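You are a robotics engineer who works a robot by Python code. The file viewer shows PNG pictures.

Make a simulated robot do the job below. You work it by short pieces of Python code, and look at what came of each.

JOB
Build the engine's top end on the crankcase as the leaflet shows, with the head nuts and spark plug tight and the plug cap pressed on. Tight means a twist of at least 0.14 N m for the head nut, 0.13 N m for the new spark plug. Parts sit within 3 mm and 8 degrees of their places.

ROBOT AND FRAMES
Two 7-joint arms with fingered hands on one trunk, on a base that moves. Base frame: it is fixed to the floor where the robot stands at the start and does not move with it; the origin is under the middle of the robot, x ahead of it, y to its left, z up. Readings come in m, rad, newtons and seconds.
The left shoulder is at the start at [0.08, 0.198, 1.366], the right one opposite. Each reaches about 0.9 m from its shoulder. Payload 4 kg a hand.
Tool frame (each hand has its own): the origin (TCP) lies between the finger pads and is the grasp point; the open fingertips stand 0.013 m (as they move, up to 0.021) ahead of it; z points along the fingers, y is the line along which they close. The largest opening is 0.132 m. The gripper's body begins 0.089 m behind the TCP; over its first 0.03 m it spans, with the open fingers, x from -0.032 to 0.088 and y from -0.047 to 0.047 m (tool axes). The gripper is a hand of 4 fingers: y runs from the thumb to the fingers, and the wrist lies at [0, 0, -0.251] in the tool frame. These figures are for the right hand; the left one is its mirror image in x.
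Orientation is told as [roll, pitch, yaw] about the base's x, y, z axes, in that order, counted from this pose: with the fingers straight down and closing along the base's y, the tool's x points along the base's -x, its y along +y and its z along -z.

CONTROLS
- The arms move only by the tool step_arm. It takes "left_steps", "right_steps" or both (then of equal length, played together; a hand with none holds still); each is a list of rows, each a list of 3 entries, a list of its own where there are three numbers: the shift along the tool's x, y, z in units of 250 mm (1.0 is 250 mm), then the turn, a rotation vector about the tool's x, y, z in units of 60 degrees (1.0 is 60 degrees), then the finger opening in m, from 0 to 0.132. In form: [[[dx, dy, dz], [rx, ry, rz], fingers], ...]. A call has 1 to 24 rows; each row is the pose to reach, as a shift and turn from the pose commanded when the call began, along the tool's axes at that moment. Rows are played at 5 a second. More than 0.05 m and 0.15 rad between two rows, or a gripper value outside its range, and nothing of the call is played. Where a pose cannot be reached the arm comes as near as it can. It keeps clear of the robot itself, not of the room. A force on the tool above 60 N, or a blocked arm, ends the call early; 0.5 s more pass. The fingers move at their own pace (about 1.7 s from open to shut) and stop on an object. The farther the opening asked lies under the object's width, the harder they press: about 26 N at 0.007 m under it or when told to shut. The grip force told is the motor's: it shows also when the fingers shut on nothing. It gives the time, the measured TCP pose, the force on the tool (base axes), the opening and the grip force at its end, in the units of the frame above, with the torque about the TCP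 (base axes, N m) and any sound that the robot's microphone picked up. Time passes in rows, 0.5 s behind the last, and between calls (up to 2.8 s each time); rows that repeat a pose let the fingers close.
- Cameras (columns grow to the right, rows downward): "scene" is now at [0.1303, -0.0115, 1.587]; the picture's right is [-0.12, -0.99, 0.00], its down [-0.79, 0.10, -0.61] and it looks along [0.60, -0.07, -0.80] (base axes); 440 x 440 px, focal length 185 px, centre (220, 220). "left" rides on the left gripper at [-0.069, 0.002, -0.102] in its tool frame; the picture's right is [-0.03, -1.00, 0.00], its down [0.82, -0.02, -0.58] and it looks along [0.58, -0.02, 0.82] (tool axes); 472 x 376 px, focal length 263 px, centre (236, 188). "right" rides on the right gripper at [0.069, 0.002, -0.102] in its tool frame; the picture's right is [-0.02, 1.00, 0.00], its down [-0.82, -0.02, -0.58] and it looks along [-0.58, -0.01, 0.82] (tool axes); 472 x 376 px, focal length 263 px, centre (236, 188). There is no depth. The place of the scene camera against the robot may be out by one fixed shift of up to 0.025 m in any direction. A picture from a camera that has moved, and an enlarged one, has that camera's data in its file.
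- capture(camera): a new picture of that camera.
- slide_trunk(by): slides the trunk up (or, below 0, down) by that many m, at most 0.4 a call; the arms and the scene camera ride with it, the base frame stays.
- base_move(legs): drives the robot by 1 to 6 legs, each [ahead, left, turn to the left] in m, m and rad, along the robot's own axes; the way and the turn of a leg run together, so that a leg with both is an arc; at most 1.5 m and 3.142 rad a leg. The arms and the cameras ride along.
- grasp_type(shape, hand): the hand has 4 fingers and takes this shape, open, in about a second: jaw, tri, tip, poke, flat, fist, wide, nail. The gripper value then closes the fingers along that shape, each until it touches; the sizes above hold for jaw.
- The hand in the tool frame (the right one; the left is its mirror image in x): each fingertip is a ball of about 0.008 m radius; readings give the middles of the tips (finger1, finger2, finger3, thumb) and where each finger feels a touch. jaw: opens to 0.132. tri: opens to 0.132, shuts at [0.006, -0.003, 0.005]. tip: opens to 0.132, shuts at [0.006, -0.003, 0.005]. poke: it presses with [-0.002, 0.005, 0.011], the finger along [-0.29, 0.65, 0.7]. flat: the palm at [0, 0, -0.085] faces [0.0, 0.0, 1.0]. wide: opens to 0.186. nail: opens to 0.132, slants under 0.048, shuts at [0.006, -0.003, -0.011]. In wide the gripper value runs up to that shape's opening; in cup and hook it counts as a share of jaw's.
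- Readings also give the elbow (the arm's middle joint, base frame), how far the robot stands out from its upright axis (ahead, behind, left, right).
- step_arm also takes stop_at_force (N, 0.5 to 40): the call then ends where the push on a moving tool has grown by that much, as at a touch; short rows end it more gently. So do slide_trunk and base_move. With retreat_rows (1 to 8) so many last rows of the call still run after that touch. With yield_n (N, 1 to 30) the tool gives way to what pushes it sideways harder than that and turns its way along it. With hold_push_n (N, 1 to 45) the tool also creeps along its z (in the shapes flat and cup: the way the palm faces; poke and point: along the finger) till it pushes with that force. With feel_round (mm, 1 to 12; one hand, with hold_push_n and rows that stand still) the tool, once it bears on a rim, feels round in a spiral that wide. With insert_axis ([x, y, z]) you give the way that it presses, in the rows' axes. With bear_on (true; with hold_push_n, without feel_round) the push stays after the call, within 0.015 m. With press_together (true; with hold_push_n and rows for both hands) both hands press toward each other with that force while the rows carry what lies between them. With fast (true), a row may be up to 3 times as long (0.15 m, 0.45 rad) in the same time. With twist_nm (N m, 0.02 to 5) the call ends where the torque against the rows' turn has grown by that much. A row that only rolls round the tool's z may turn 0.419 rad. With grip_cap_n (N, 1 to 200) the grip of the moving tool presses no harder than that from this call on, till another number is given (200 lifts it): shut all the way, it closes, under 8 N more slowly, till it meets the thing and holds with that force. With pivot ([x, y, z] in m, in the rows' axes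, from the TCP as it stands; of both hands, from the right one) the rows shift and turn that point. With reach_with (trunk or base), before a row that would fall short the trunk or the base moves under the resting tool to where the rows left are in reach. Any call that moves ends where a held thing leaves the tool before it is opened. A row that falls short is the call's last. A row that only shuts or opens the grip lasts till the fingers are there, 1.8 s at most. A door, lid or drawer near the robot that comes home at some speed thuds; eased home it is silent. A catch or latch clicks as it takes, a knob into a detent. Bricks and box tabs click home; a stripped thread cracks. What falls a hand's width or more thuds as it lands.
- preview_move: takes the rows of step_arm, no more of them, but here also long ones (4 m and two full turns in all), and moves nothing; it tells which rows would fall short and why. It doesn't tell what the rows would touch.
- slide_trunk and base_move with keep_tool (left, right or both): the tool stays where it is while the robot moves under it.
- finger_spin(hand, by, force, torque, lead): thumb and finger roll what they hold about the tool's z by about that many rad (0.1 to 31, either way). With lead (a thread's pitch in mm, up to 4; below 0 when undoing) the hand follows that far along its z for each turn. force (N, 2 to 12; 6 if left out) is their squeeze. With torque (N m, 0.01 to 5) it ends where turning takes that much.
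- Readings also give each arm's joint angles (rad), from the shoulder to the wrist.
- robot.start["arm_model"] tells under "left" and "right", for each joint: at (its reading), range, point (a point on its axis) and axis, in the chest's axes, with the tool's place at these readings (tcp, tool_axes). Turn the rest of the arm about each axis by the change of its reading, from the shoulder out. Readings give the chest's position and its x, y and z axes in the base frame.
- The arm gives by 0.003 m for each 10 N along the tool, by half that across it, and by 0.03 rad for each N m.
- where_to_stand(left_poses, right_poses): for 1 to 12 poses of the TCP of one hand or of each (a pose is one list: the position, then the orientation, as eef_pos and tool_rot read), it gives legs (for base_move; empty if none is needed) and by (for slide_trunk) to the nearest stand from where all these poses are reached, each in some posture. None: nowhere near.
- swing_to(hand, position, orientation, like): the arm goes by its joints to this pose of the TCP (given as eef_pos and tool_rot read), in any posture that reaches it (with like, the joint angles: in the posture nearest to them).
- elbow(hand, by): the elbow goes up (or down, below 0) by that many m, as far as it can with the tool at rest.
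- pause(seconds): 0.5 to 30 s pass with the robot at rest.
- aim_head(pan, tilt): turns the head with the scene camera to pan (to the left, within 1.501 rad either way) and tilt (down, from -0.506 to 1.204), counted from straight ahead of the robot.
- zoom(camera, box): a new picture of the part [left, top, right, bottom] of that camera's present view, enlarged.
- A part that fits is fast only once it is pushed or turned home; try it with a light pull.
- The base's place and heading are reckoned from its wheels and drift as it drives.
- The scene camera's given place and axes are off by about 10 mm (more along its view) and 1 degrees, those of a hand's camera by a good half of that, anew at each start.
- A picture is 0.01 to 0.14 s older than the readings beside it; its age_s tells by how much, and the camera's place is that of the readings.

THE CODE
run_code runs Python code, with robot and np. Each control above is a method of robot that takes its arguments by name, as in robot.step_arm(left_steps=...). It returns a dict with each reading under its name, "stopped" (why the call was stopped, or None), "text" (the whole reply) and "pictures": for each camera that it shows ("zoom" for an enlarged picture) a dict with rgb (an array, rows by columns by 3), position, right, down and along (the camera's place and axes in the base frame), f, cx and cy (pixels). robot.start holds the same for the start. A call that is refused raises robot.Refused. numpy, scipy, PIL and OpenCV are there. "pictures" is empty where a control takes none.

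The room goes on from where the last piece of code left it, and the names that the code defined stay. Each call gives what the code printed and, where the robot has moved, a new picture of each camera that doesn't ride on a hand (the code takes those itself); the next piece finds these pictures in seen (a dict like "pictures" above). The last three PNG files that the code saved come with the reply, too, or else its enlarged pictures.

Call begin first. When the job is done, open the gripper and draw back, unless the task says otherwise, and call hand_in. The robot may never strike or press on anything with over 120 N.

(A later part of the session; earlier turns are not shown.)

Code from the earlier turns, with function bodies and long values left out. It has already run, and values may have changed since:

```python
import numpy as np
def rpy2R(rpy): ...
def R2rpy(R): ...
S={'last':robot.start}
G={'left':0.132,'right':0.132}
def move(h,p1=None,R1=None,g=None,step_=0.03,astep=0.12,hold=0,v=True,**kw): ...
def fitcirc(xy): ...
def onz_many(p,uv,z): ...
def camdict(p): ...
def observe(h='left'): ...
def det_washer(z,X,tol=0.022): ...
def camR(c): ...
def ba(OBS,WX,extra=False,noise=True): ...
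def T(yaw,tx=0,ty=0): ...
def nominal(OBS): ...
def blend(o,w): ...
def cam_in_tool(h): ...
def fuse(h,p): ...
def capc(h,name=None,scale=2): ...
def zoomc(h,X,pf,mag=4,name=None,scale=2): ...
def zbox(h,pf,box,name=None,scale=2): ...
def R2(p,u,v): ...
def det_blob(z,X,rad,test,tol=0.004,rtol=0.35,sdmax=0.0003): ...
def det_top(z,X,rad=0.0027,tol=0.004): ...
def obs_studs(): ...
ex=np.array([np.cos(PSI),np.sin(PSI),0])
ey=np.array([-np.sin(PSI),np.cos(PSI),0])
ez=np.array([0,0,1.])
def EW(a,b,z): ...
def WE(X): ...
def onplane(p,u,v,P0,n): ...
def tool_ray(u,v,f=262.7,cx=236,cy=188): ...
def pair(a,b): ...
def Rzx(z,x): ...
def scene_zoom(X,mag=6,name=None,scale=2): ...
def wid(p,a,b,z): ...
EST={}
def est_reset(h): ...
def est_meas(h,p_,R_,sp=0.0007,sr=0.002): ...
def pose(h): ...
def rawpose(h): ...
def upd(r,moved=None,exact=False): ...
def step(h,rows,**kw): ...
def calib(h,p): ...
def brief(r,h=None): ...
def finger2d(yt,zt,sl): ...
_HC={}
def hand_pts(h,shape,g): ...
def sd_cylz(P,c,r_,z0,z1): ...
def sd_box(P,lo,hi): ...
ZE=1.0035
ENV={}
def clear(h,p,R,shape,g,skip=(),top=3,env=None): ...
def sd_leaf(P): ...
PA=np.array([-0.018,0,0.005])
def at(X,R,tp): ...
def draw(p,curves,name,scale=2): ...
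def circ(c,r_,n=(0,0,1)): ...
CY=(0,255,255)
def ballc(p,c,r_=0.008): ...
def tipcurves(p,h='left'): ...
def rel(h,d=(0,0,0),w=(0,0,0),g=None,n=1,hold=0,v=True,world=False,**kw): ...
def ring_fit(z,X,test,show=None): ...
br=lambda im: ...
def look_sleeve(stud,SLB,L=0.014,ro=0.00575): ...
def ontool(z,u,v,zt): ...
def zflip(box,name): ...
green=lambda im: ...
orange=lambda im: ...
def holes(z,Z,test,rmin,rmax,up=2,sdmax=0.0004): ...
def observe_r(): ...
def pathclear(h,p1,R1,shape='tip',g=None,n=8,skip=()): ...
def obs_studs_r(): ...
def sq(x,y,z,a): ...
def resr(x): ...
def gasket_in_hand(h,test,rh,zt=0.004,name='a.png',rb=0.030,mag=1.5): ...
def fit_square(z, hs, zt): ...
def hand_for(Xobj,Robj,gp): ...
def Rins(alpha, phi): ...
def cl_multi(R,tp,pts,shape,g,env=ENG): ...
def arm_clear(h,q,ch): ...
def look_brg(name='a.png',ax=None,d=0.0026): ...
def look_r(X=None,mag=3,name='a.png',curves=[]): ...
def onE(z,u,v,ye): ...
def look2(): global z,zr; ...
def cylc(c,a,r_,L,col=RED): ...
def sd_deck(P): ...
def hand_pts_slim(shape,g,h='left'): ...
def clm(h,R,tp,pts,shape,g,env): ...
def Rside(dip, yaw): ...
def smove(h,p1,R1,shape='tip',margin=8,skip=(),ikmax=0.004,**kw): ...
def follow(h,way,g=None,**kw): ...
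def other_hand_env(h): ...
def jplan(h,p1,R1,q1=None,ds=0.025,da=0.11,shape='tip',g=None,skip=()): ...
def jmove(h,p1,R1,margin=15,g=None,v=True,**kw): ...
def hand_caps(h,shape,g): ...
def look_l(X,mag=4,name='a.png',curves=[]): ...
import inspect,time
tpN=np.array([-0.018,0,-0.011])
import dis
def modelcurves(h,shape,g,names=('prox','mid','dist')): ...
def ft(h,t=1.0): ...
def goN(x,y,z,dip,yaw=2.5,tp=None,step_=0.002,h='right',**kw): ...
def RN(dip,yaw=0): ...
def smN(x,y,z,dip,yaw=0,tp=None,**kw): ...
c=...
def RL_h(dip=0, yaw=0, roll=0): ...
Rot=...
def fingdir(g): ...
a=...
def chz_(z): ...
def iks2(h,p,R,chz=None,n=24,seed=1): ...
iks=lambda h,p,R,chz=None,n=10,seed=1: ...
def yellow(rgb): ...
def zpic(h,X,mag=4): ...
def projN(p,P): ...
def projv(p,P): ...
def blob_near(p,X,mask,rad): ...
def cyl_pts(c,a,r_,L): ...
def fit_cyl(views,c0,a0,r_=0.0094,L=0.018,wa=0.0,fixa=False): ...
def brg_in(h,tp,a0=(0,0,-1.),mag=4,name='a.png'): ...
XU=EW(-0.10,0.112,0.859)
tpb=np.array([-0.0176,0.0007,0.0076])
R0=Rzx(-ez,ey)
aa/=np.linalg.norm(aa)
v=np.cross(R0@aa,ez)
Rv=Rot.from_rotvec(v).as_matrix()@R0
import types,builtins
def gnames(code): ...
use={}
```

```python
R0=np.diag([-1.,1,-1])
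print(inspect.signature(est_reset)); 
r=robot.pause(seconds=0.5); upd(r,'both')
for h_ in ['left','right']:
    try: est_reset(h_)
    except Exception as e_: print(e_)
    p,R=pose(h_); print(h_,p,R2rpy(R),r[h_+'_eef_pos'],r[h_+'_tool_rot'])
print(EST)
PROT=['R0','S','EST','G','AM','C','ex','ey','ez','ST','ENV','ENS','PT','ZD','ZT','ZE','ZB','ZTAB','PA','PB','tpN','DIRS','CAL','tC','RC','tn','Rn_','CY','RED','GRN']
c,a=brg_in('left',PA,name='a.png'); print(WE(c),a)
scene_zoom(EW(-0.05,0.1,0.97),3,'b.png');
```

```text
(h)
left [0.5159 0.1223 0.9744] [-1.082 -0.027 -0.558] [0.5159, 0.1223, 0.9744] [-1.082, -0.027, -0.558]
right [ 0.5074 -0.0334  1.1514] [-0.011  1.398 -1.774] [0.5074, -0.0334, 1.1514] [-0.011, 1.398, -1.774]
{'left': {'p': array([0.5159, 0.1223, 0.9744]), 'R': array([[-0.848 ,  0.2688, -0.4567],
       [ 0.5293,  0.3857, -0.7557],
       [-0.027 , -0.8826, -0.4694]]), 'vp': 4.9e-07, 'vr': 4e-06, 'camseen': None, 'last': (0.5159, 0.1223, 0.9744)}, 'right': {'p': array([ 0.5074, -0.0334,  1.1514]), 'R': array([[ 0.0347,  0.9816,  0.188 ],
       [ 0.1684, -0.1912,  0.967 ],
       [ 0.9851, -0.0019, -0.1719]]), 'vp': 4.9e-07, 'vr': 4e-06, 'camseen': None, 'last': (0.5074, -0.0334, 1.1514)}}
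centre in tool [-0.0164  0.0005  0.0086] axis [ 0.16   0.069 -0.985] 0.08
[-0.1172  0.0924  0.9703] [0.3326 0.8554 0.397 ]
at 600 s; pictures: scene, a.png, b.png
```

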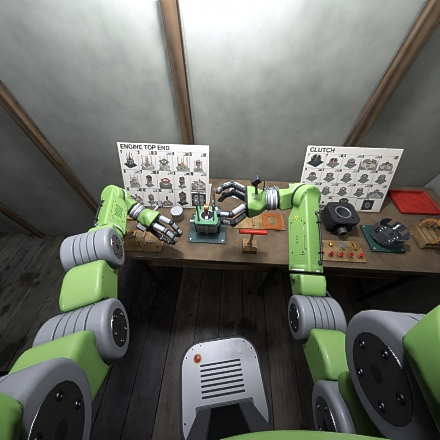

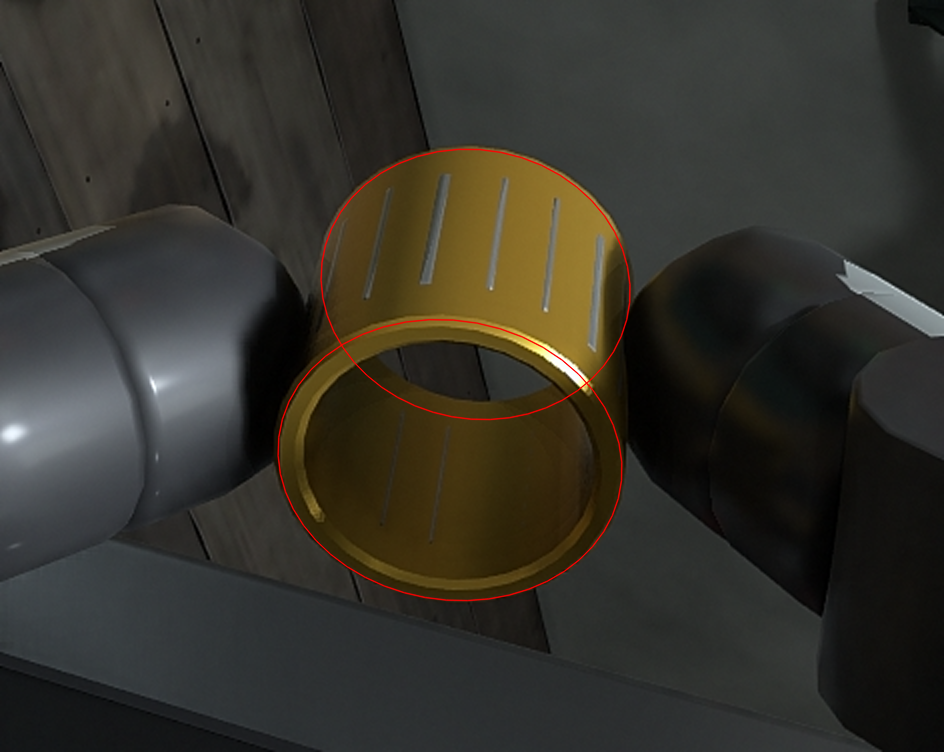

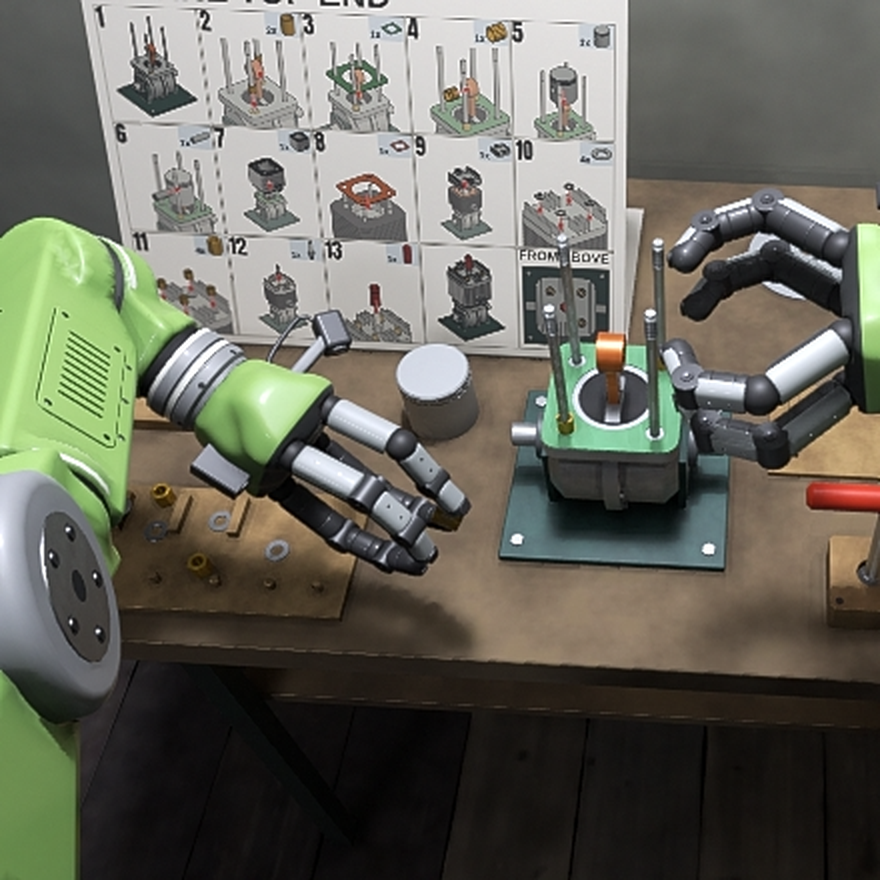

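```python
Rd=Rzx(-ez,ey); aa=np.array([0.14,0.04,-0.99]); aa/=np.linalg.norm(aa)
Rv=Rot.from_rotvec(np.cross(Rd@aa,ez)).as_matrix()@Rd
tpb=np.array([-0.017,0.0005,0.0086])
R=RL_h(60,3); r=move('left',at(EW(-0.10,0.12,0.95),R,tpb),R,astep=0.1,step_=0.02)
est_reset('left'); print(pose('left')[0]-at(EW(-0.10,0.12,0.95),R,tpb), Rot.from_matrix(pose('left')[1].T@R).as_rotvec())
r=smove('left',at(XU+[0,0,0.012],Rv,tpb),Rv,astep=0.08,step_=0.02)
c,a=brg_in('left',PA,name='a.png'); print(WE(c),a)
r=rel('left',d=(0,0,-0.015),world=True,n=10,stop_at_force=1.5)
ft('left'); c,a=brg_in('left',PA,name='b.png'); print(WE(c),a)
```

```text
left est [0.5505 0.1507 0.9489] rpy [ 0.004 -0.522 -1.71 ] F [0.8, 0.8, -0.1] T [0.02, 0.0, 0.0] w 0.0136 gf 0.6 q [0.159, 0.164, 0.805, 0.878, 1.564, -2.548, 0.902]
  | left_touch: [[-0.0178, 0.0096, 0.0053], -, -, [-0.019, -0.0091, 0.0064]]
  | stops so far: 1
[ 0.0004  0.0009 -0.    ] [ 0.0042 -0.0026 -0.0014]
left est [0.5474 0.1385 0.8829] rpy [ 0.038  0.139 -1.762] F [0.2, 0.1, -0.1] T [0.0, -0.01, -0.01] w 0.0136 gf 0.8 q [-0.201, 0.117, 0.585, 1.155, 0.691, -2.292, 0.805]
  | left_touch: [[-0.0186, 0.0103, 0.0049], -, -, [-0.0188, -0.0088, 0.0057]]
  | stops so far: 1
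centre in tool [-0.0175  0.0004  0.0082] axis [ 0.126  0.063 -0.99 ] 0.05
[-0.1013  0.1109  0.8724] [ 0.0234 -0.0171  0.9996]
left est [0.5461 0.1389 0.8681] rpy [ 0.035  0.135 -1.761] F [0.1, -0.7, 0.3] T [0.03, -0.03, 0.01] w 0.0136 gf 1.1 q [-0.201, 0.122, 0.553, 1.148, 0.658, -2.236, 0.775]
STOPPED: stopped in row 10 (left hand): the force on the tool changed by as much as was asked; the commanded pose now lies on the row's line, as far along as the tool got
  | left_touch: [[-0.0185, 0.0094, 0.0043], -, -, [-0.0189, -0.0107, 0.0072]]
  | stops so far: 1
  | stopped in row 10 (left hand): the force on the tool changed by as much as was asked; the commanded pose now lies on the row's line, as far along as the tool got
F [ 0.27 -0.37  0.11] tau [-0.01, 0.01, 0.01] pos [-0.1035  0.1272  0.8682] rot [0.036, 0.139, -1.762] w 0.0136 gf 0.7
  tips [[-0.0171, 0.0156, 0.0069], [0.0183, 0.0137, 0.0054], [0.0185, -0.0138, 0.0052], [-0.0181, -0.0158, 0.0063]] [('left_touch', [[-0.0178, 0.0091, 0.0047], None, None, [-0.0185, -0.0095, 0.0064]])]
centre in tool [-0.018   0.001   0.0075] axis [ 0.139  0.067 -0.988] 0.06
[-0.1022  0.1104  0.8583] [ 0.032  -0.0036  0.9995]
at 609 s; pictures: scene, a.png, b.png
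```

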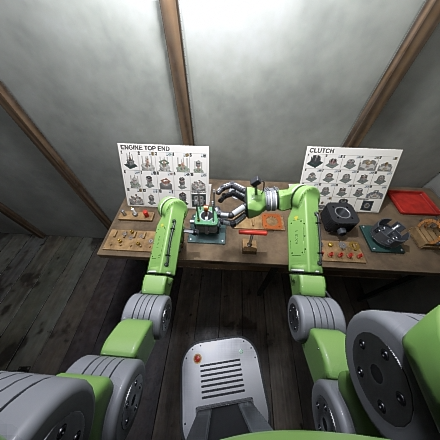

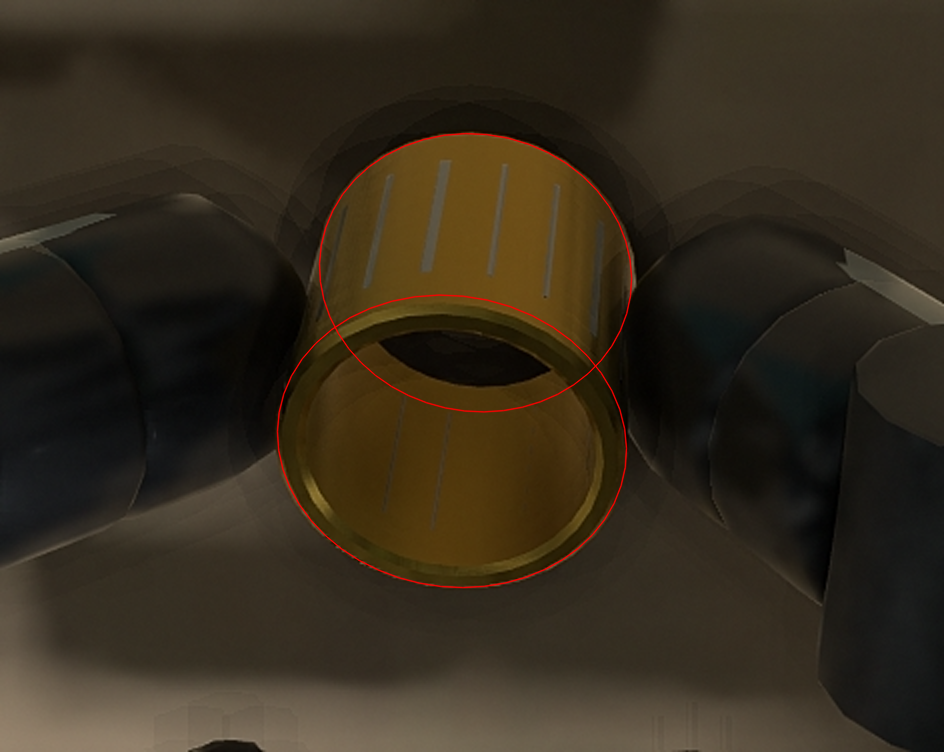

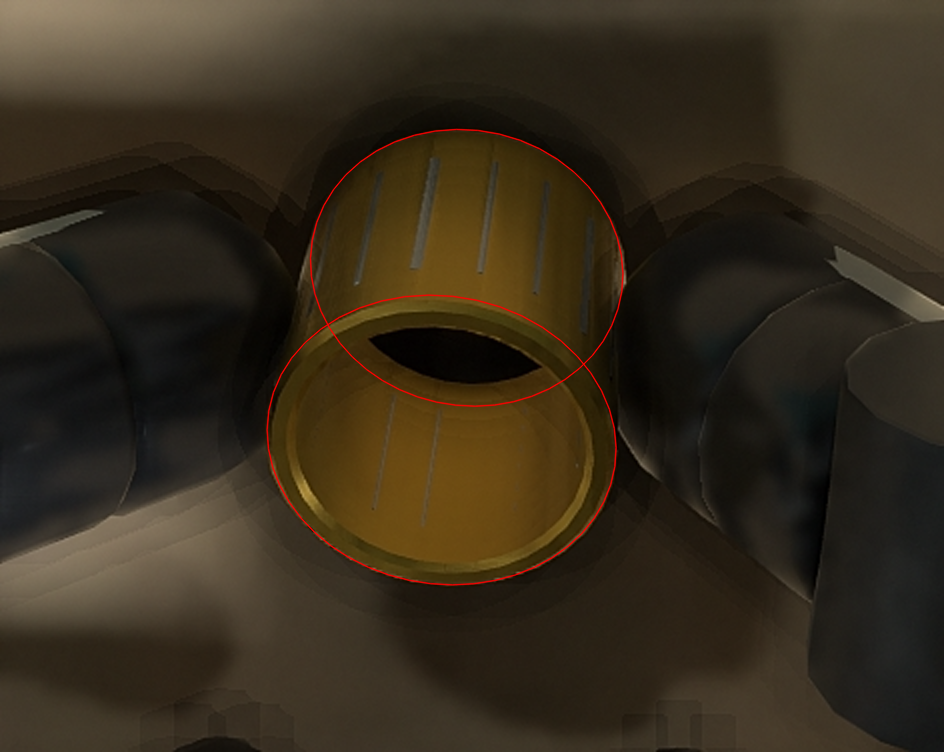

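```python
r=rel('left',g=0.034,n=3,hold=1)
c,a=brg_in('left',PA,name='a.png'); print(WE(c),a); cU=c.copy()
r=rel('left',d=(0,0,0.04),world=True,n=3)
R=RL_h(60,3); r=smove('left',at(EW(-0.10,0.16,0.97),R,PA),R,astep=0.1)
R=RL_h(25,15); 
print(iks('left',EW(-0.08,0.27,1.03),R))
r=smove('left',EW(-0.08,0.27,1.03),R,astep=0.1)
look_l(cU,4,'b.png',cylc(cU,ez,0.0094,0.018))
```

```text
left est [0.5462 0.1384 0.8684] rpy [ 0.036  0.137 -1.762] F [0.4, 0.5, 0.3] T [0.01, -0.03, 0.02] w 0.034 gf 0.0 q [-0.201, 0.122, 0.553, 1.148, 0.658, -2.236, 0.775]
  | left_mean force: [0.0, 0.02, 0.06]
  | right_mean force: [0.08, -0.12, 0.06]
  | stops so far: 1
centre in tool [-0.0177  0.0009  0.0085] axis [ 0.031  0.026 -0.999] 0.07
[-0.102   0.1105  0.8576] [-0.0291 -0.1027  0.9943]
left est [0.5465 0.1383 0.9081] rpy [ 0.036  0.138 -1.762] F [0.1, 0.2, 0.0] T [0.02, -0.02, 0.01] w 0.034 gf 0.1 q [-0.201, 0.096, 0.672, 1.148, 0.759, -2.391, 0.866]
  | stops so far: 1
left est [0.5592 0.1889 0.9653] rpy [ 0.    -0.526 -1.708] F [0.4, -0.8, 0.5] T [-0.02, 0.0, -0.02] w 0.034 gf 0.0 q [0.234, 0.22, 0.88, 0.719, 1.587, -2.583, 0.853]
  | stops so far: 1
[(array([ 0.55,  0.75,  0.48,  0.23,  2.06, -2.53,  0.69]), (221, 'block', 3))]
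left est [0.5965 0.2746 1.0304] rpy [-0.    -1.133 -1.497] F [0.2, -0.3, -0.4] T [0.01, 0.04, 0.03] w 0.034 gf 0.0 q [0.548, 0.702, 0.545, 0.243, 2.077, -2.552, 0.73]
  | stops so far: 1
at 617 s; pictures: scene, a.png, b.png
```

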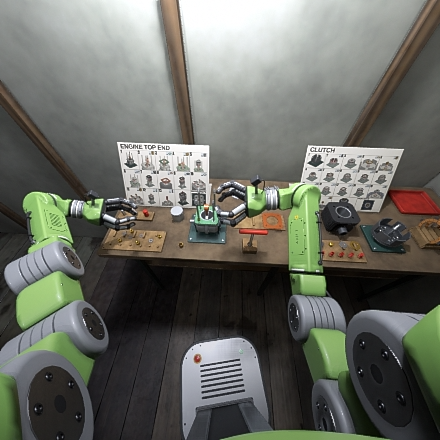

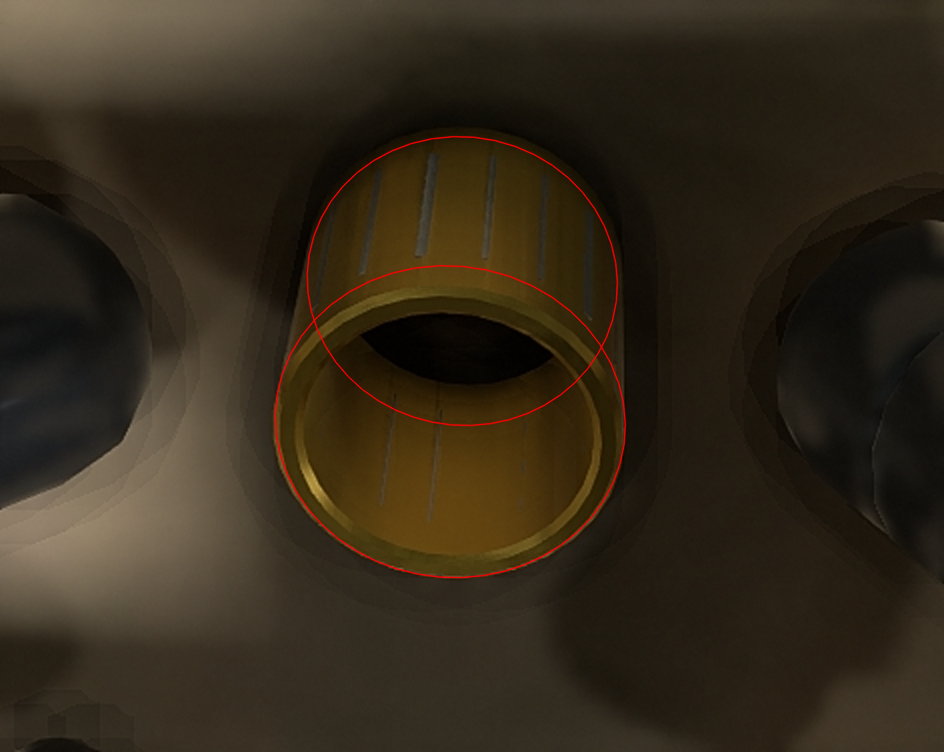

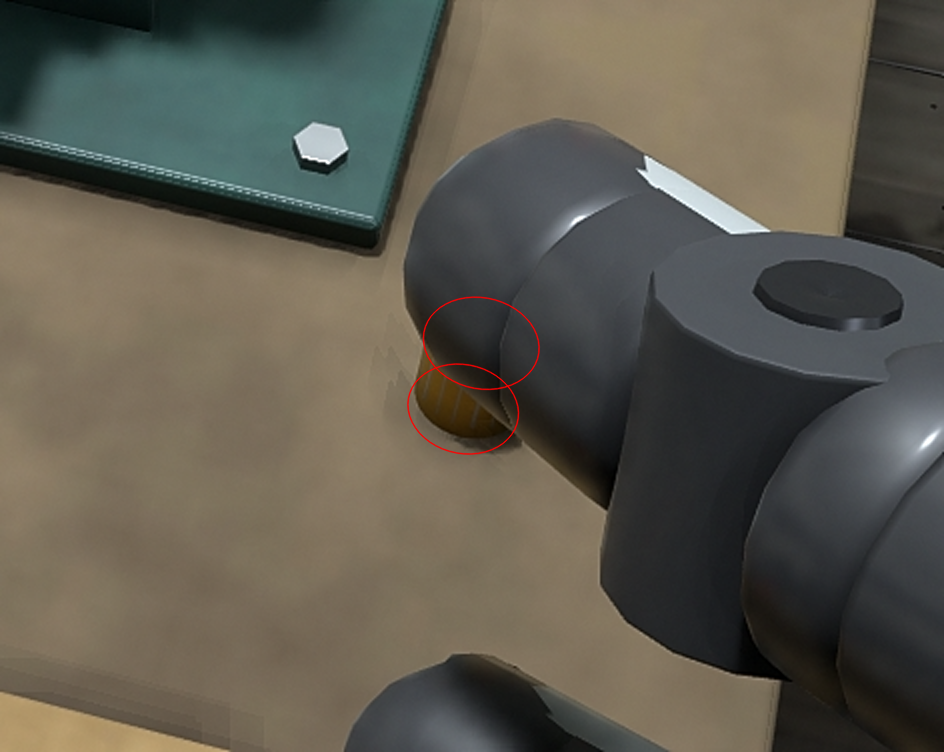

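```python
r=robot.grasp_type(shape='poke',hand='left'); upd(r)
print(r['left_fingertips'],r['left_gripper_width'],G)
capc('left','a.png'); pL,RL=pose('left')
look_r(pL,2.5,'b.png')
scene_zoom(pL,5,'c.png');
```

```text
[[-0.018, 0.0102, -0.0307], [0.0174, 0.0104, -0.0326], [0.0176, -0.0089, -0.032], [-0.0009, 0.0028, 0.004]] 0.0 {'left': 0.034, 'right': 0.05}
at 619 s; pictures: scene, a.png, b.png, c.png
```

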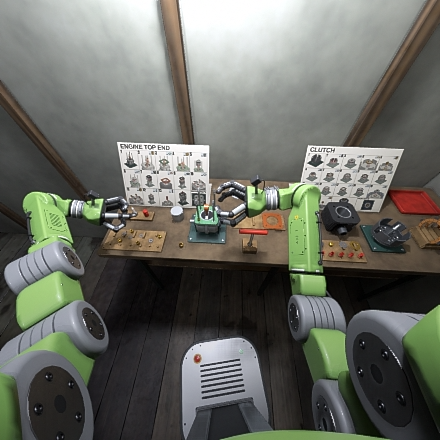

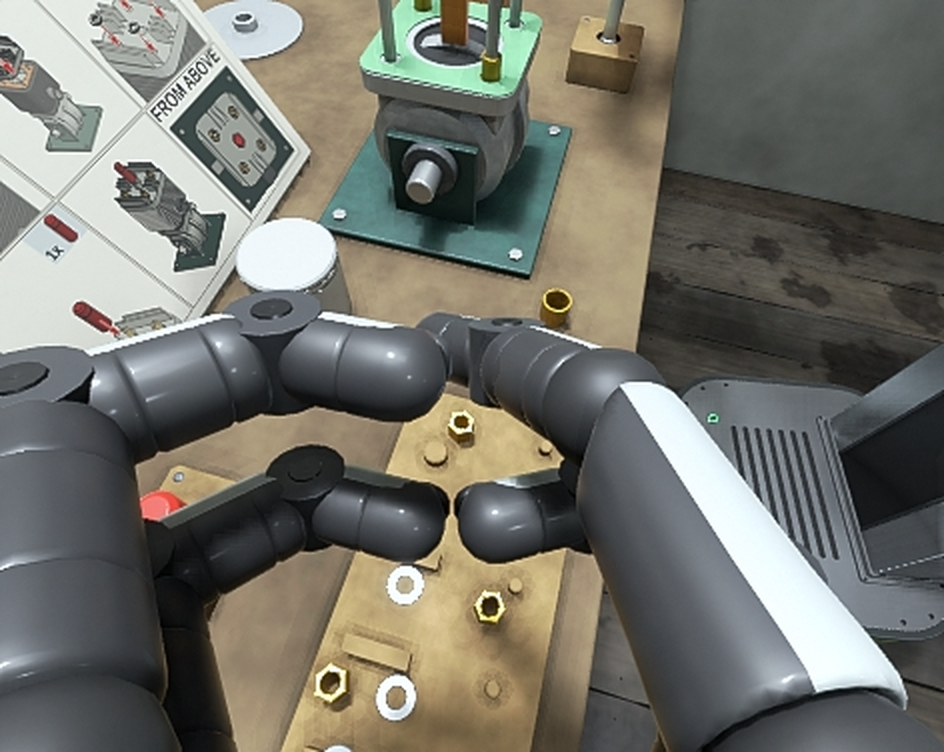

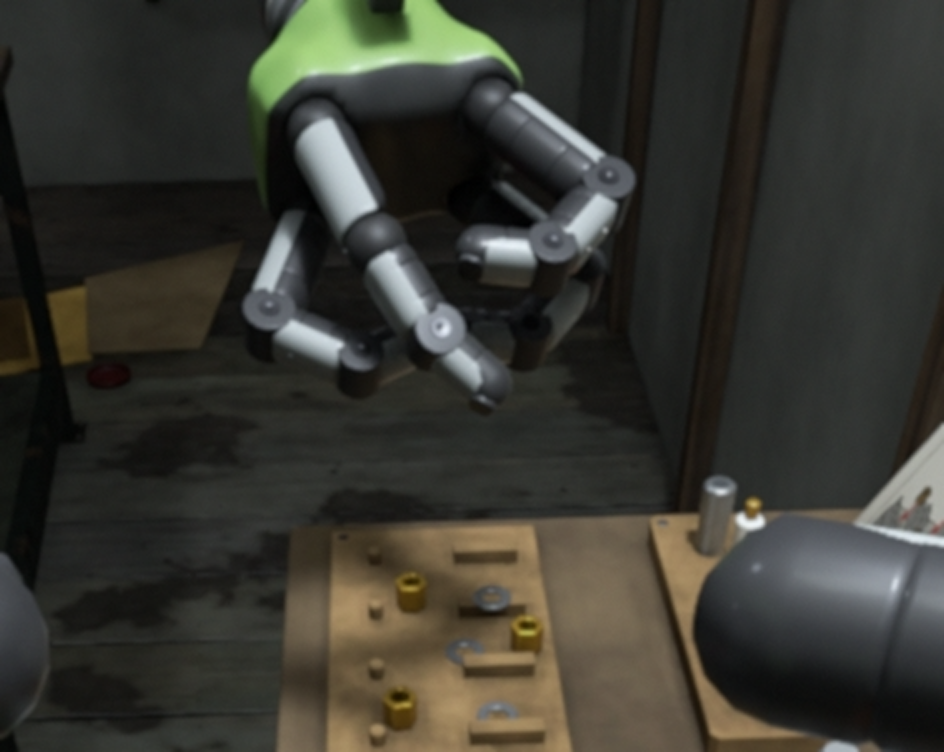

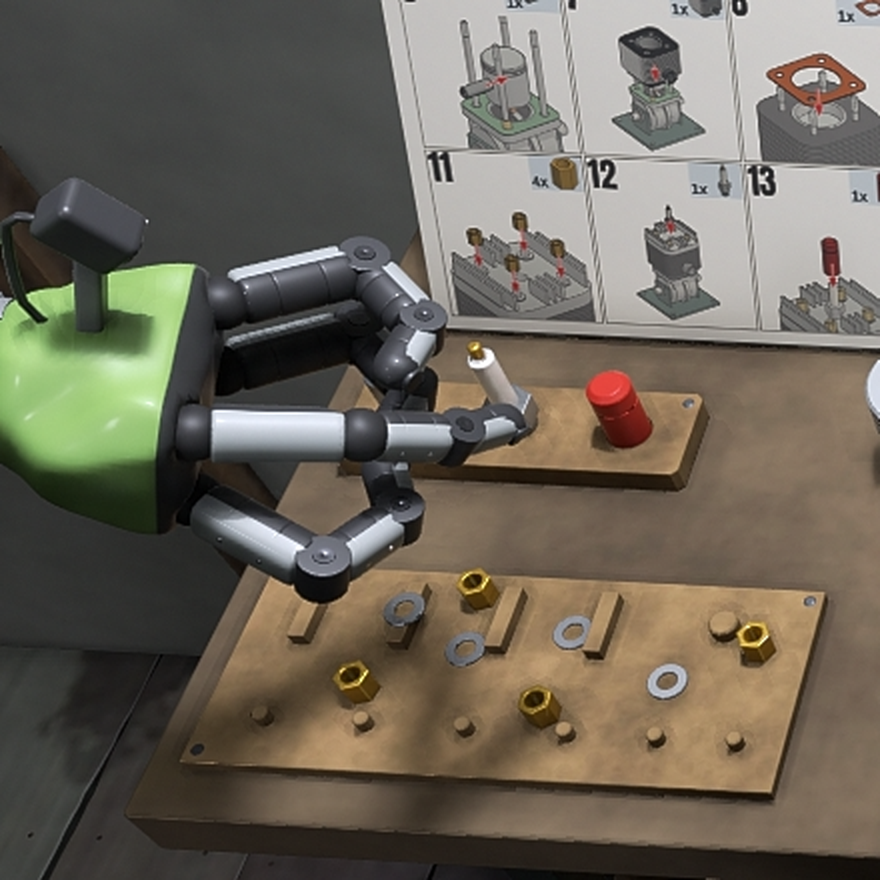

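```python
_hc2=hand_caps
def hand_caps(h,shape,g):
    sx=-1 if h=='left' else 1
    if shape!='poke':
        out=[]
        for c in _hc2(h,shape,g):
            c=list(c)
            if c[3]=='prox': c[2]=0.0135
            out.append(tuple(c))
        return out
    out=[c for c in _hc2(h,'tip',0.02) if c[3] not in('prox','mid','dist')]
    A=np.array
    for x,s in [(0.018*sx,1),(-0.018*sx,1),(-0.018*sx,-1)]:
        pts=[A([x,s*0.032,-0.097]),A([x,s*0.0575,-0.0494]),A([x,s*0.031,-0.023]),A([x,s*0.0098,-0.032])]
        for i,(rr,nm) in enumerate([(0.0115,'prox'),(0.0098,'mid'),(0.008,'dist')]): out.append((pts[i],pts[i+1],rr,nm))
    pts=[A([0.018*sx,-0.032,-0.097]),A([0.013*sx,-0.027,-0.045]),A([0.0077*sx,-0.012,-0.0121]),A([0.001*sx,0.003,0.004])]
    for i,(rr,nm) in enumerate([(0.0115,'tprox'),(0.0098,'tmid'),(0.008,'tdist')]): out.append((pts[i],pts[i+1],rr,nm))
    return out
_HC.clear()
tpK=np.array([-0.001,0.003,0.004])
def caps_env(h,p,R,shape,g):
    cs=[(p+R@np.array(a),p+R@np.array(b),r_) for a,b,r_,nm in hand_caps(h,shape,g)]
    def sd(P):
        best=np.full(len(P),1e9)
        for a,b,r_ in cs:
            d=b-a; t_=np.clip((P-a)@d/(d@d),0,1); best=np.minimum(best,np.linalg.norm(P-a-t_[:,None]*d,axis=1)-r_)
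        return best
    return sd
RH=RN(0,2.5); pH=at(EW(0,0.0167,ZE),RH,tpN)
E2=dict(ENV); E2['holder']=caps_env('right',pH,RH,'nail',0.015)
E3={k:v for k,v in E2.items() if k!='holder'}
res=[]
for dip in [0,4,8,12]:
    for yaw in [0,5,10,15]:
        for roll in [-70,-80,-90,-100]:
            R=RL_h(dip,yaw,roll); p=at(EW(0,0.0195,ZE-0.001),R,tpK)
            c1=clear('left',p,R,'poke',0,top=1,env=E3)[0]; c2=clear('left',p,R,'poke',0,top=1,env={'h':E2['holder']})[0]
            d=R@np.array([0.29,0.65,0.7])
            res.append((c1[0],c1,c2,dip,yaw,roll,np.round([d@ex,d@ey,d@ez],2)))
res.sort(key=lambda x:-x[0])
for x in res[:16]: print(x[1:])
```

```text
((2.5, 'eye', 'tdist'), (-0.8, 'h', 'tdist'), 4, 0, -90, array([-0.29, -0.65, -0.7 ]))
((2.5, 'eye', 'tdist'), (-1.3, 'h', 'tdist'), 4, 0, -100, array([-0.4 , -0.66, -0.64]))
((2.5, 'eye', 'tdist'), (-1.3, 'h', 'tdist'), 8, 0, -100, array([-0.4 , -0.61, -0.68]))
((2.5, 'eye', 'tdist'), (-1.0, 'h', 'tdist'), 8, 5, -100, array([-0.34, -0.64, -0.68]))
((2.5, 'eye', 'tdist'), (-1.4, 'h', 'tdist'), 12, 0, -100, array([-0.4 , -0.56, -0.72]))
((2.5, 'eye', 'tdist'), (-1.0, 'h', 'tdist'), 12, 5, -100, array([-0.35, -0.59, -0.72]))
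((2.2, 'deck', 'mid'), (-0.8, 'h', 'tdist'), 0, 0, -90, array([-0.29, -0.7 , -0.65]))
((2.1, 'studFL', 'mid'), (-0.8, 'h', 'tdist'), 8, 0, -90, array([-0.29, -0.6 , -0.74]))
((2.0, 'studFL', 'mid'), (-0.9, 'h', 'tdist'), 4, 5, -100, array([-0.34, -0.69, -0.64]))
((1.8, 'studFL', 'mid'), (-0.8, 'h', 'tdist'), 12, 10, -100, array([-0.29, -0.62, -0.72]))
((1.3, 'studFL', 'mid'), (-0.6, 'h', 'tdist'), 4, 5, -90, array([-0.23, -0.68, -0.7 ]))
((1.0, 'studFL', 'mid'), (-0.4, 'h', 'tdist'), 4, 0, -80, array([-0.17, -0.65, -0.74]))
((0.8, 'deck', 'mid'), (-0.6, 'h', 'tdist'), 0, 5, -90, array([-0.23, -0.72, -0.65]))
((0.5, 'studFL', 'mid'), (-0.9, 'h', 'tdist'), 0, 5, -100, array([-0.34, -0.73, -0.59]))
((0.5, 'studFL', 'mid'), (-0.8, 'h', 'tdist'), 8, 10, -100, array([-0.29, -0.67, -0.68]))
((0.5, 'studFL', 'mid'), (-0.9, 'h', 'tdist'), 12, 0, -90, array([-0.29, -0.55, -0.78]))
at 619 s; pictures: none, as the robot has not moved
```

```python
ENV['other']=caps_env('left',*pose('left'),'poke',0)
for (x,y,z,dip) in [(-0.10,0.07,1.13,25),(-0.102,0.109,1.02,60),(-0.102,0.109,0.93,88),(-0.102,0.109,0.86,90)]:
    R=RN(dip,0); p=at(EW(x,y,z),R,tpN); print(iks('right',p,R,n=3)[:1],clear('right',p,R,'nail',0.035,top=3))
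print(RN(90,0).round(2),RN(88,0).round(2))
r=smN(-0.10,0.07,1.13,25,g=0.036,astep=0.1)
r=smN(-0.102,0.109,1.02,60,astep=0.1)
r=smN(-0.102,0.109,0.93,88,astep=0.1)
del ENV['other']
capc('right','a.png');
```

```text
[(array([-0.17, -0.17,  1.25,  0.98,  1.58, -1.79,  1.16]), (156, 'studFR', 3))] [(55.7, 'studFL', 'mid'), (77.1, 'studFR', 'prox'), (81.3, 'studBL', 'prox')]
[(array([-0.45,  0.14,  1.1 ,  0.7 ,  1.05, -1.95,  1.36]), (120, 'studFR', 3))] [(33.4, 'studFL', 'prox'), (71.6, 'studBL', 'prox'), (76.0, 'studFR', 'box')]
[(array([-0.61,  0.57,  0.69,  0.38,  0.67, -1.96,  1.45]), (87, 'studFL', 3))] [(37.6, 'crank', 'mid'), (45.5, 'other', 'cam'), (48.2, 'deck', 'prox')]
[(array([-0.62,  0.72,  0.41,  0.3 ,  0.52, -1.71,  1.34]), (60, 'studFL', 3))] [(2.0, 'table', 'dist'), (22.8, 'crank', 'prox'), (36.8, 'board', 'mid')]
[[ 0.19  0.98  0.  ]
 [ 0.98 -0.19  0.  ]
 [ 0.   -0.   -1.  ]] [[ 0.19  0.98  0.01]
 [ 0.98 -0.19  0.03]
 [ 0.03  0.   -1.  ]]
right est [0.5421 0.0995 1.141 ] rpy [ 0.004  1.134 -1.757] F [-0.3, 0.2, -0.6] T [-0.02, -0.01, -0.01] w 0.0346 gf 0.0 q [-0.171, -0.168, 1.237, 1.002, 1.58, -1.799, 1.157]
  | stops so far: 1
right est [0.5482 0.1407 1.0216] rpy [-0.001  0.524 -1.763] F [0.0, 0.2, 1.4] T [-0.01, -0.05, 0.0] w 0.0346 gf 0.1 q [-0.449, 0.129, 1.121, 0.698, 1.056, -1.965, 1.37]
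  | stops so far: 1
right est [0.5477 0.1389 0.9183] rpy [-0.002  0.034 -1.759] F [-0.9, -0.5, 0.2] T [0.02, -0.03, 0.02] w 0.0346 gf 0.1 q [-0.613, 0.555, 0.712, 0.361, 0.665, -1.957, 1.442]
  | stops so far: 1
at 624 s; pictures: scene, a.png
```

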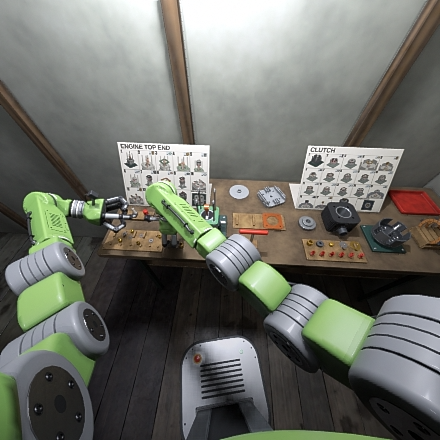

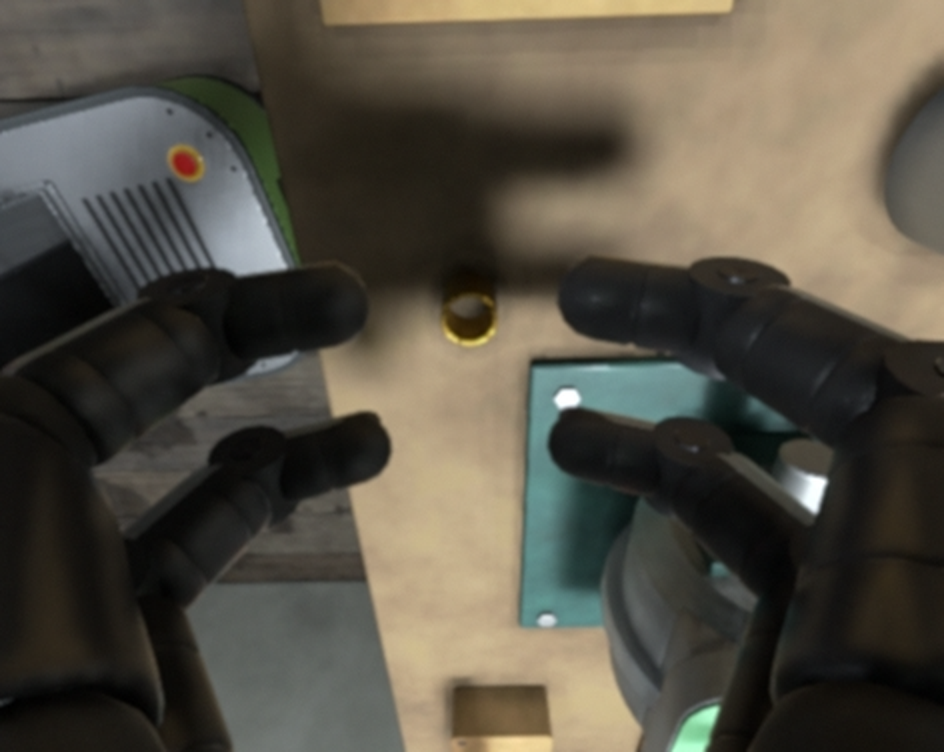

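```python
r=smN(-0.102,0.109,0.88,90,step_=0.02,hold=1)
zr=zpic('right',cU,5); draw(zr,cylc(EW(-0.102,0.109,0.859),ez,0.0094,0.018),'a.png')
r=goN(-0.102,0.109,0.863,90,0,step_=0.005)
zr=zpic('right',cU,4); 
p,R=pose('right'); tips=np.array(S['last']['right_fingertips']); print(tips)
draw(zr,cylc(EW(-0.102,0.109,0.859),ez,0.0094,0.018)+[(ballc(zr,p+R@t_),CY) for t_ in tips[1:3]],'b.png')
```

```text
right est [0.5472 0.1377 0.8696] rpy [ 0.     0.    -1.761] F [-0.9, 0.8, 0.3] T [-0.04, -0.03, -0.01] w 0.0346 gf 0.1 q [-0.621, 0.639, 0.527, 0.333, 0.567, -1.81, 1.377]
  | stops so far: 1
right est [0.5471 0.1383 0.8517] rpy [ 0.     0.    -1.761] F [-0.4, -0.7, 0.2] T [0.05, 0.06, -0.02] w 0.0346 gf 0.1 q [-0.625, 0.681, 0.443, 0.325, 0.534, -1.737, 1.347]
  | stops so far: 1
[[ 0.0175  0.0259 -0.0109]
 [-0.0187  0.0261 -0.0101]
 [-0.0176 -0.0251 -0.0115]
 [ 0.0178 -0.026  -0.0111]]
at 627 s; pictures: scene, a.png, b.png
```

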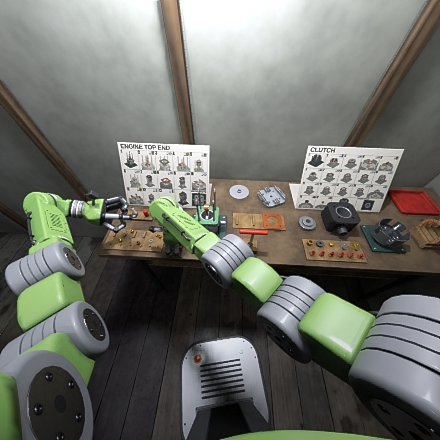

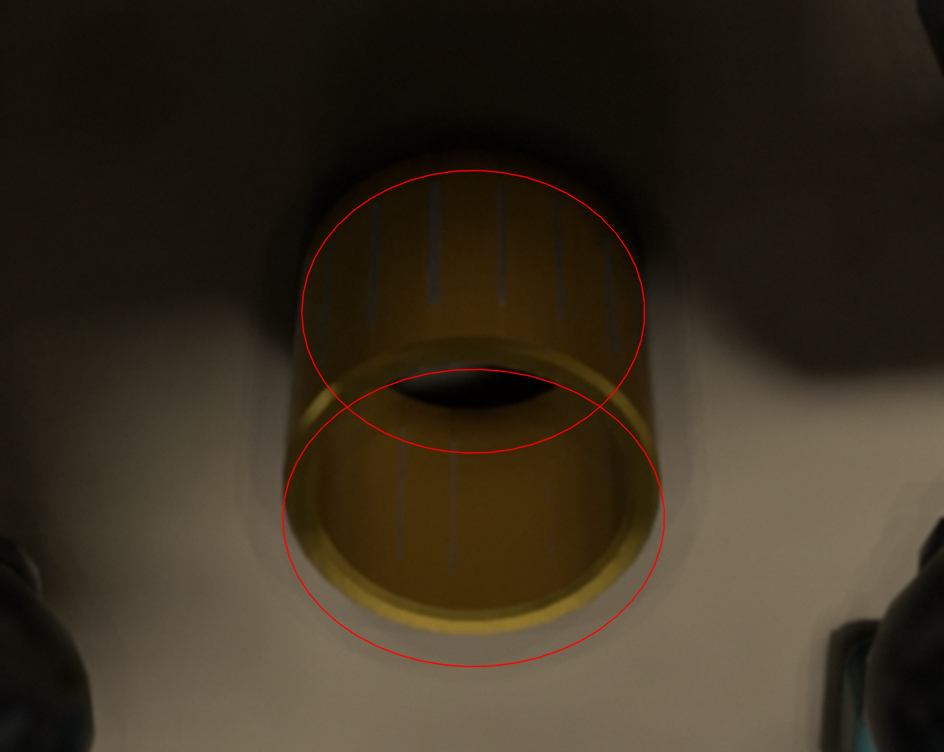

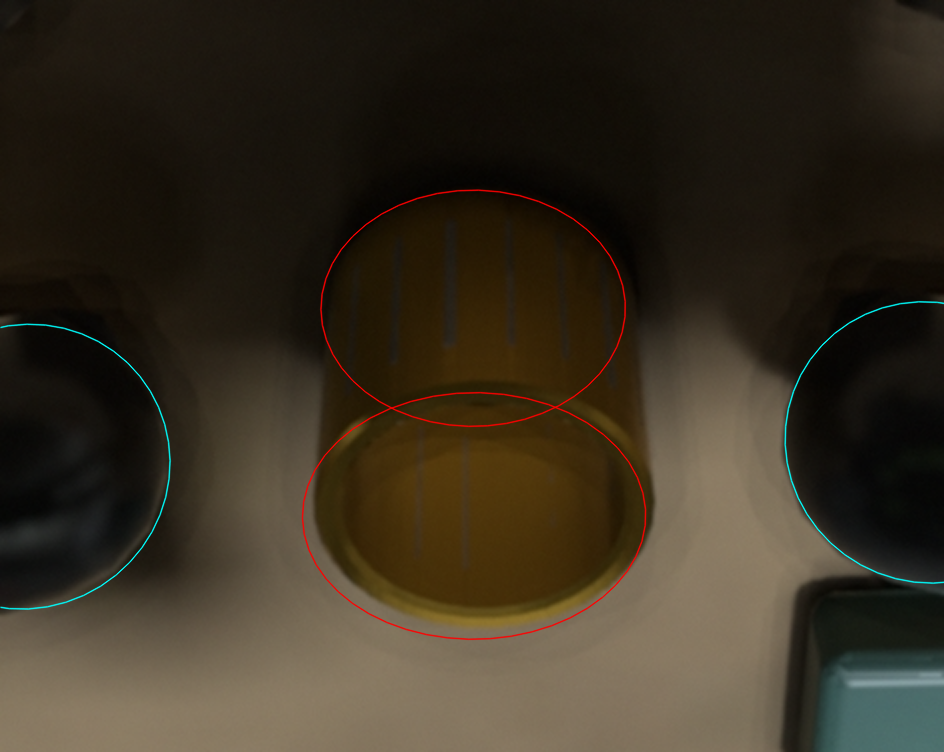

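```python
r=rel('right',d=0.0011*ey+0.0005*ex,world=True,n=1)
r=rel('right',d=(0,0,-0.007),world=True,n=7,stop_at_force=2.0)
ft('right')
p,R=pose('right'); tips=np.array(S['last']['right_fingertips']); print(WE(p+R@tpN))
Xp=p+R@tpN; Xp[2]=0.859
zr=zpic('right',cU,4); 
draw(zr,cylc(Xp,ez,0.0094,0.018)+[(ballc(zr,p+R@t_),CY) for t_ in tips[1:3]],'b.png')
```

```text
right est [0.5479 0.1395 0.8514] rpy [-0.    0.   -1.76] F [-0.6, -0.4, -0.1] T [-0.04, 0.0, 0.01] w 0.0346 gf 0.1 q [-0.625, 0.695, 0.428, 0.319, 0.532, -1.73, 1.346]
  | stops so far: 1
right est [0.5472 0.1385 0.8468] rpy [-0.    0.   -1.76] F [-0.5, 0.4, -0.3] T [-0.01, 0.0, 0.0] w 0.0357 gf 0.0 q [-0.623, 0.707, 0.407, 0.316, 0.524, -1.714, 1.337]
STOPPED: stopped in row 6 (right hand): the force on the tool changed by as much as was asked; the commanded pose now lies on the row's line, as far along as the tool got
  | right_touch: [-, [-0.0187, 0.0216, -0.0035], -, -]
  | stops so far: 1
  | stopped in row 6 (right hand): the force on the tool changed by as much as was asked; the commanded pose now lies on the row's line, as far along as the tool got
F [-0.25  0.07  0.92] tau [-0.02, -0.04, 0.02] pos [-0.1024  0.1272  0.847 ] rot [0.002, 0.0, -1.76] w 0.0358 gf 0.1
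  tips [[0.0175, 0.0259, -0.0109], [-0.0187, 0.0261, -0.0101], [-0.0181, -0.0254, -0.0105], [0.0178, -0.026, -0.0111]] [('right_touch', [None, [-0.0188, 0.0206, -0.0036], None, None])]
[-0.1023  0.1091  0.8579]
at 630 s; pictures: scene, b.png
```

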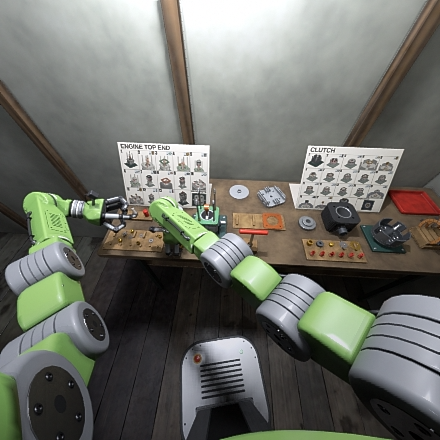

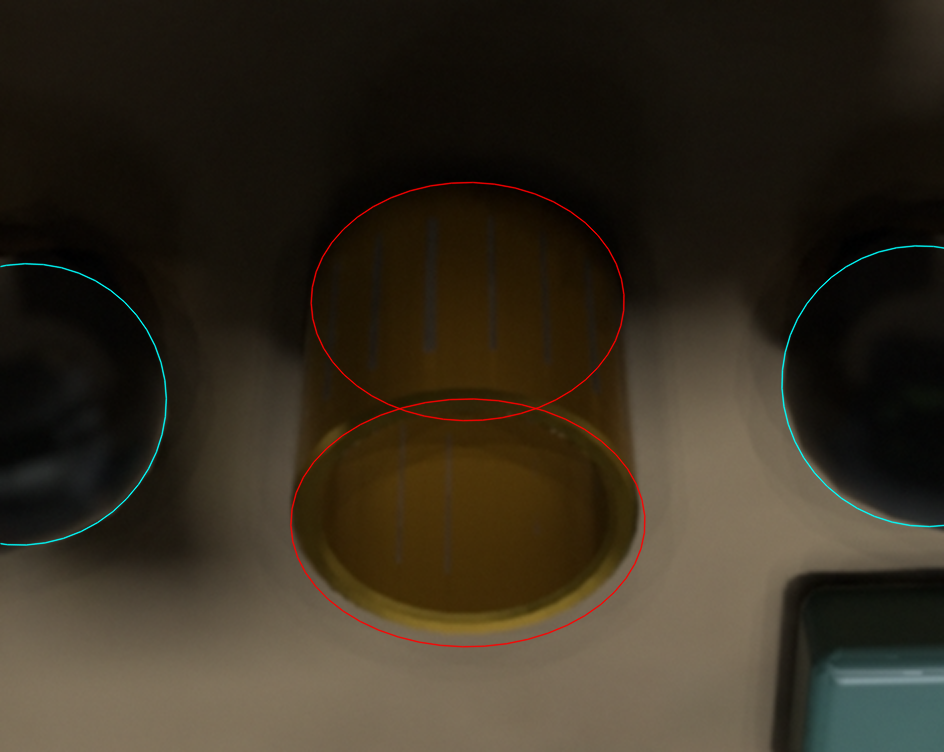

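```python
r=rel('right',d=0.0007*ey+np.array([0,0,0.0003]),world=True,n=1,g=0.024)
r=rel('right',g=0.015,n=2,hold=2)
ft('right')
r=rel('right',d=(0,0,0.03),world=True,n=5,hold=1)
ft('right')
p,R=pose('right'); tips=np.array(S['last']['right_fingertips']); X=p+R@tpN
zr=zpic('right',X,4); draw(zr,cylc(X,R[:,2],0.0094,0.018)+[(ballc(zr,p+R@t_),CY) for t_ in tips[1:3]],'b.png')
```

```text
right est [0.5472 0.1398 0.8479] rpy [ 0.    0.   -1.76] F [-0.4, -0.2, -0.1] T [-0.01, -0.03, 0.02] w 0.0241 gf 0.0 q [-0.627, 0.7, 0.419, 0.316, 0.527, -1.721, 1.342]
  | stops so far: 1
right est [0.5469 0.14   0.8482] rpy [ 0.    0.   -1.76] F [-0.2, 0.6, 0.5] T [-0.01, 0.04, -0.04] w 0.0148 gf 0.0 q [-0.627, 0.702, 0.417, 0.316, 0.527, -1.721, 1.342]
  | left_mean force: [0.07, 0.06, 0.02]
  | right_mean force: [0.02, 0.09, 0.17]
  | right_touch: [-, [-0.0179, 0.0091, -0.0098], [-0.0192, -0.009, -0.0098], -]
  | stops so far: 1
F [-0.23  0.12  0.4 ] tau [0.02, -0.02, 0.02] pos [-0.1035  0.1289  0.8492] rot [0.0, 0.0, -1.76] w 0.0152 gf 0.1
  tips [[0.0182, 0.0155, -0.0106], [-0.0182, 0.016, -0.0111], [-0.0175, -0.0163, -0.0109], [0.0189, -0.0155, -0.0113]] [('right_touch', [None, [-0.018, 0.0086, -0.0112], [-0.0191, -0.0086, -0.0114], None])]
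right est [0.5471 0.14   0.8785] rpy [ 0.    0.   -1.76] F [0.1, -0.1, -0.7] T [-0.01, 0.02, -0.06] w 0.015 gf 0.0 q [-0.625, 0.642, 0.552, 0.318, 0.574, -1.824, 1.388]
  | right_touch: [-, [-0.0183, 0.0094, -0.0111], [-0.0189, -0.009, -0.0111], -]
  | stops so far: 1
F [-0.19  0.11 -0.27] tau [-0.03, 0.01, 0.01] pos [-0.1014  0.1285  0.8783] rot [-0.003, 0.0, -1.759] w 0.0153 gf 0.1
  tips [[0.0182, 0.0155, -0.0106], [-0.0175, 0.015, -0.0109], [-0.0175, -0.0163, -0.0109], [0.0189, -0.0155, -0.0113]] [('right_touch', [None, [-0.0174, 0.0095, -0.0109], [-0.0191, -0.0098, -0.0107], None])]
at 637 s; pictures: scene, b.png
```

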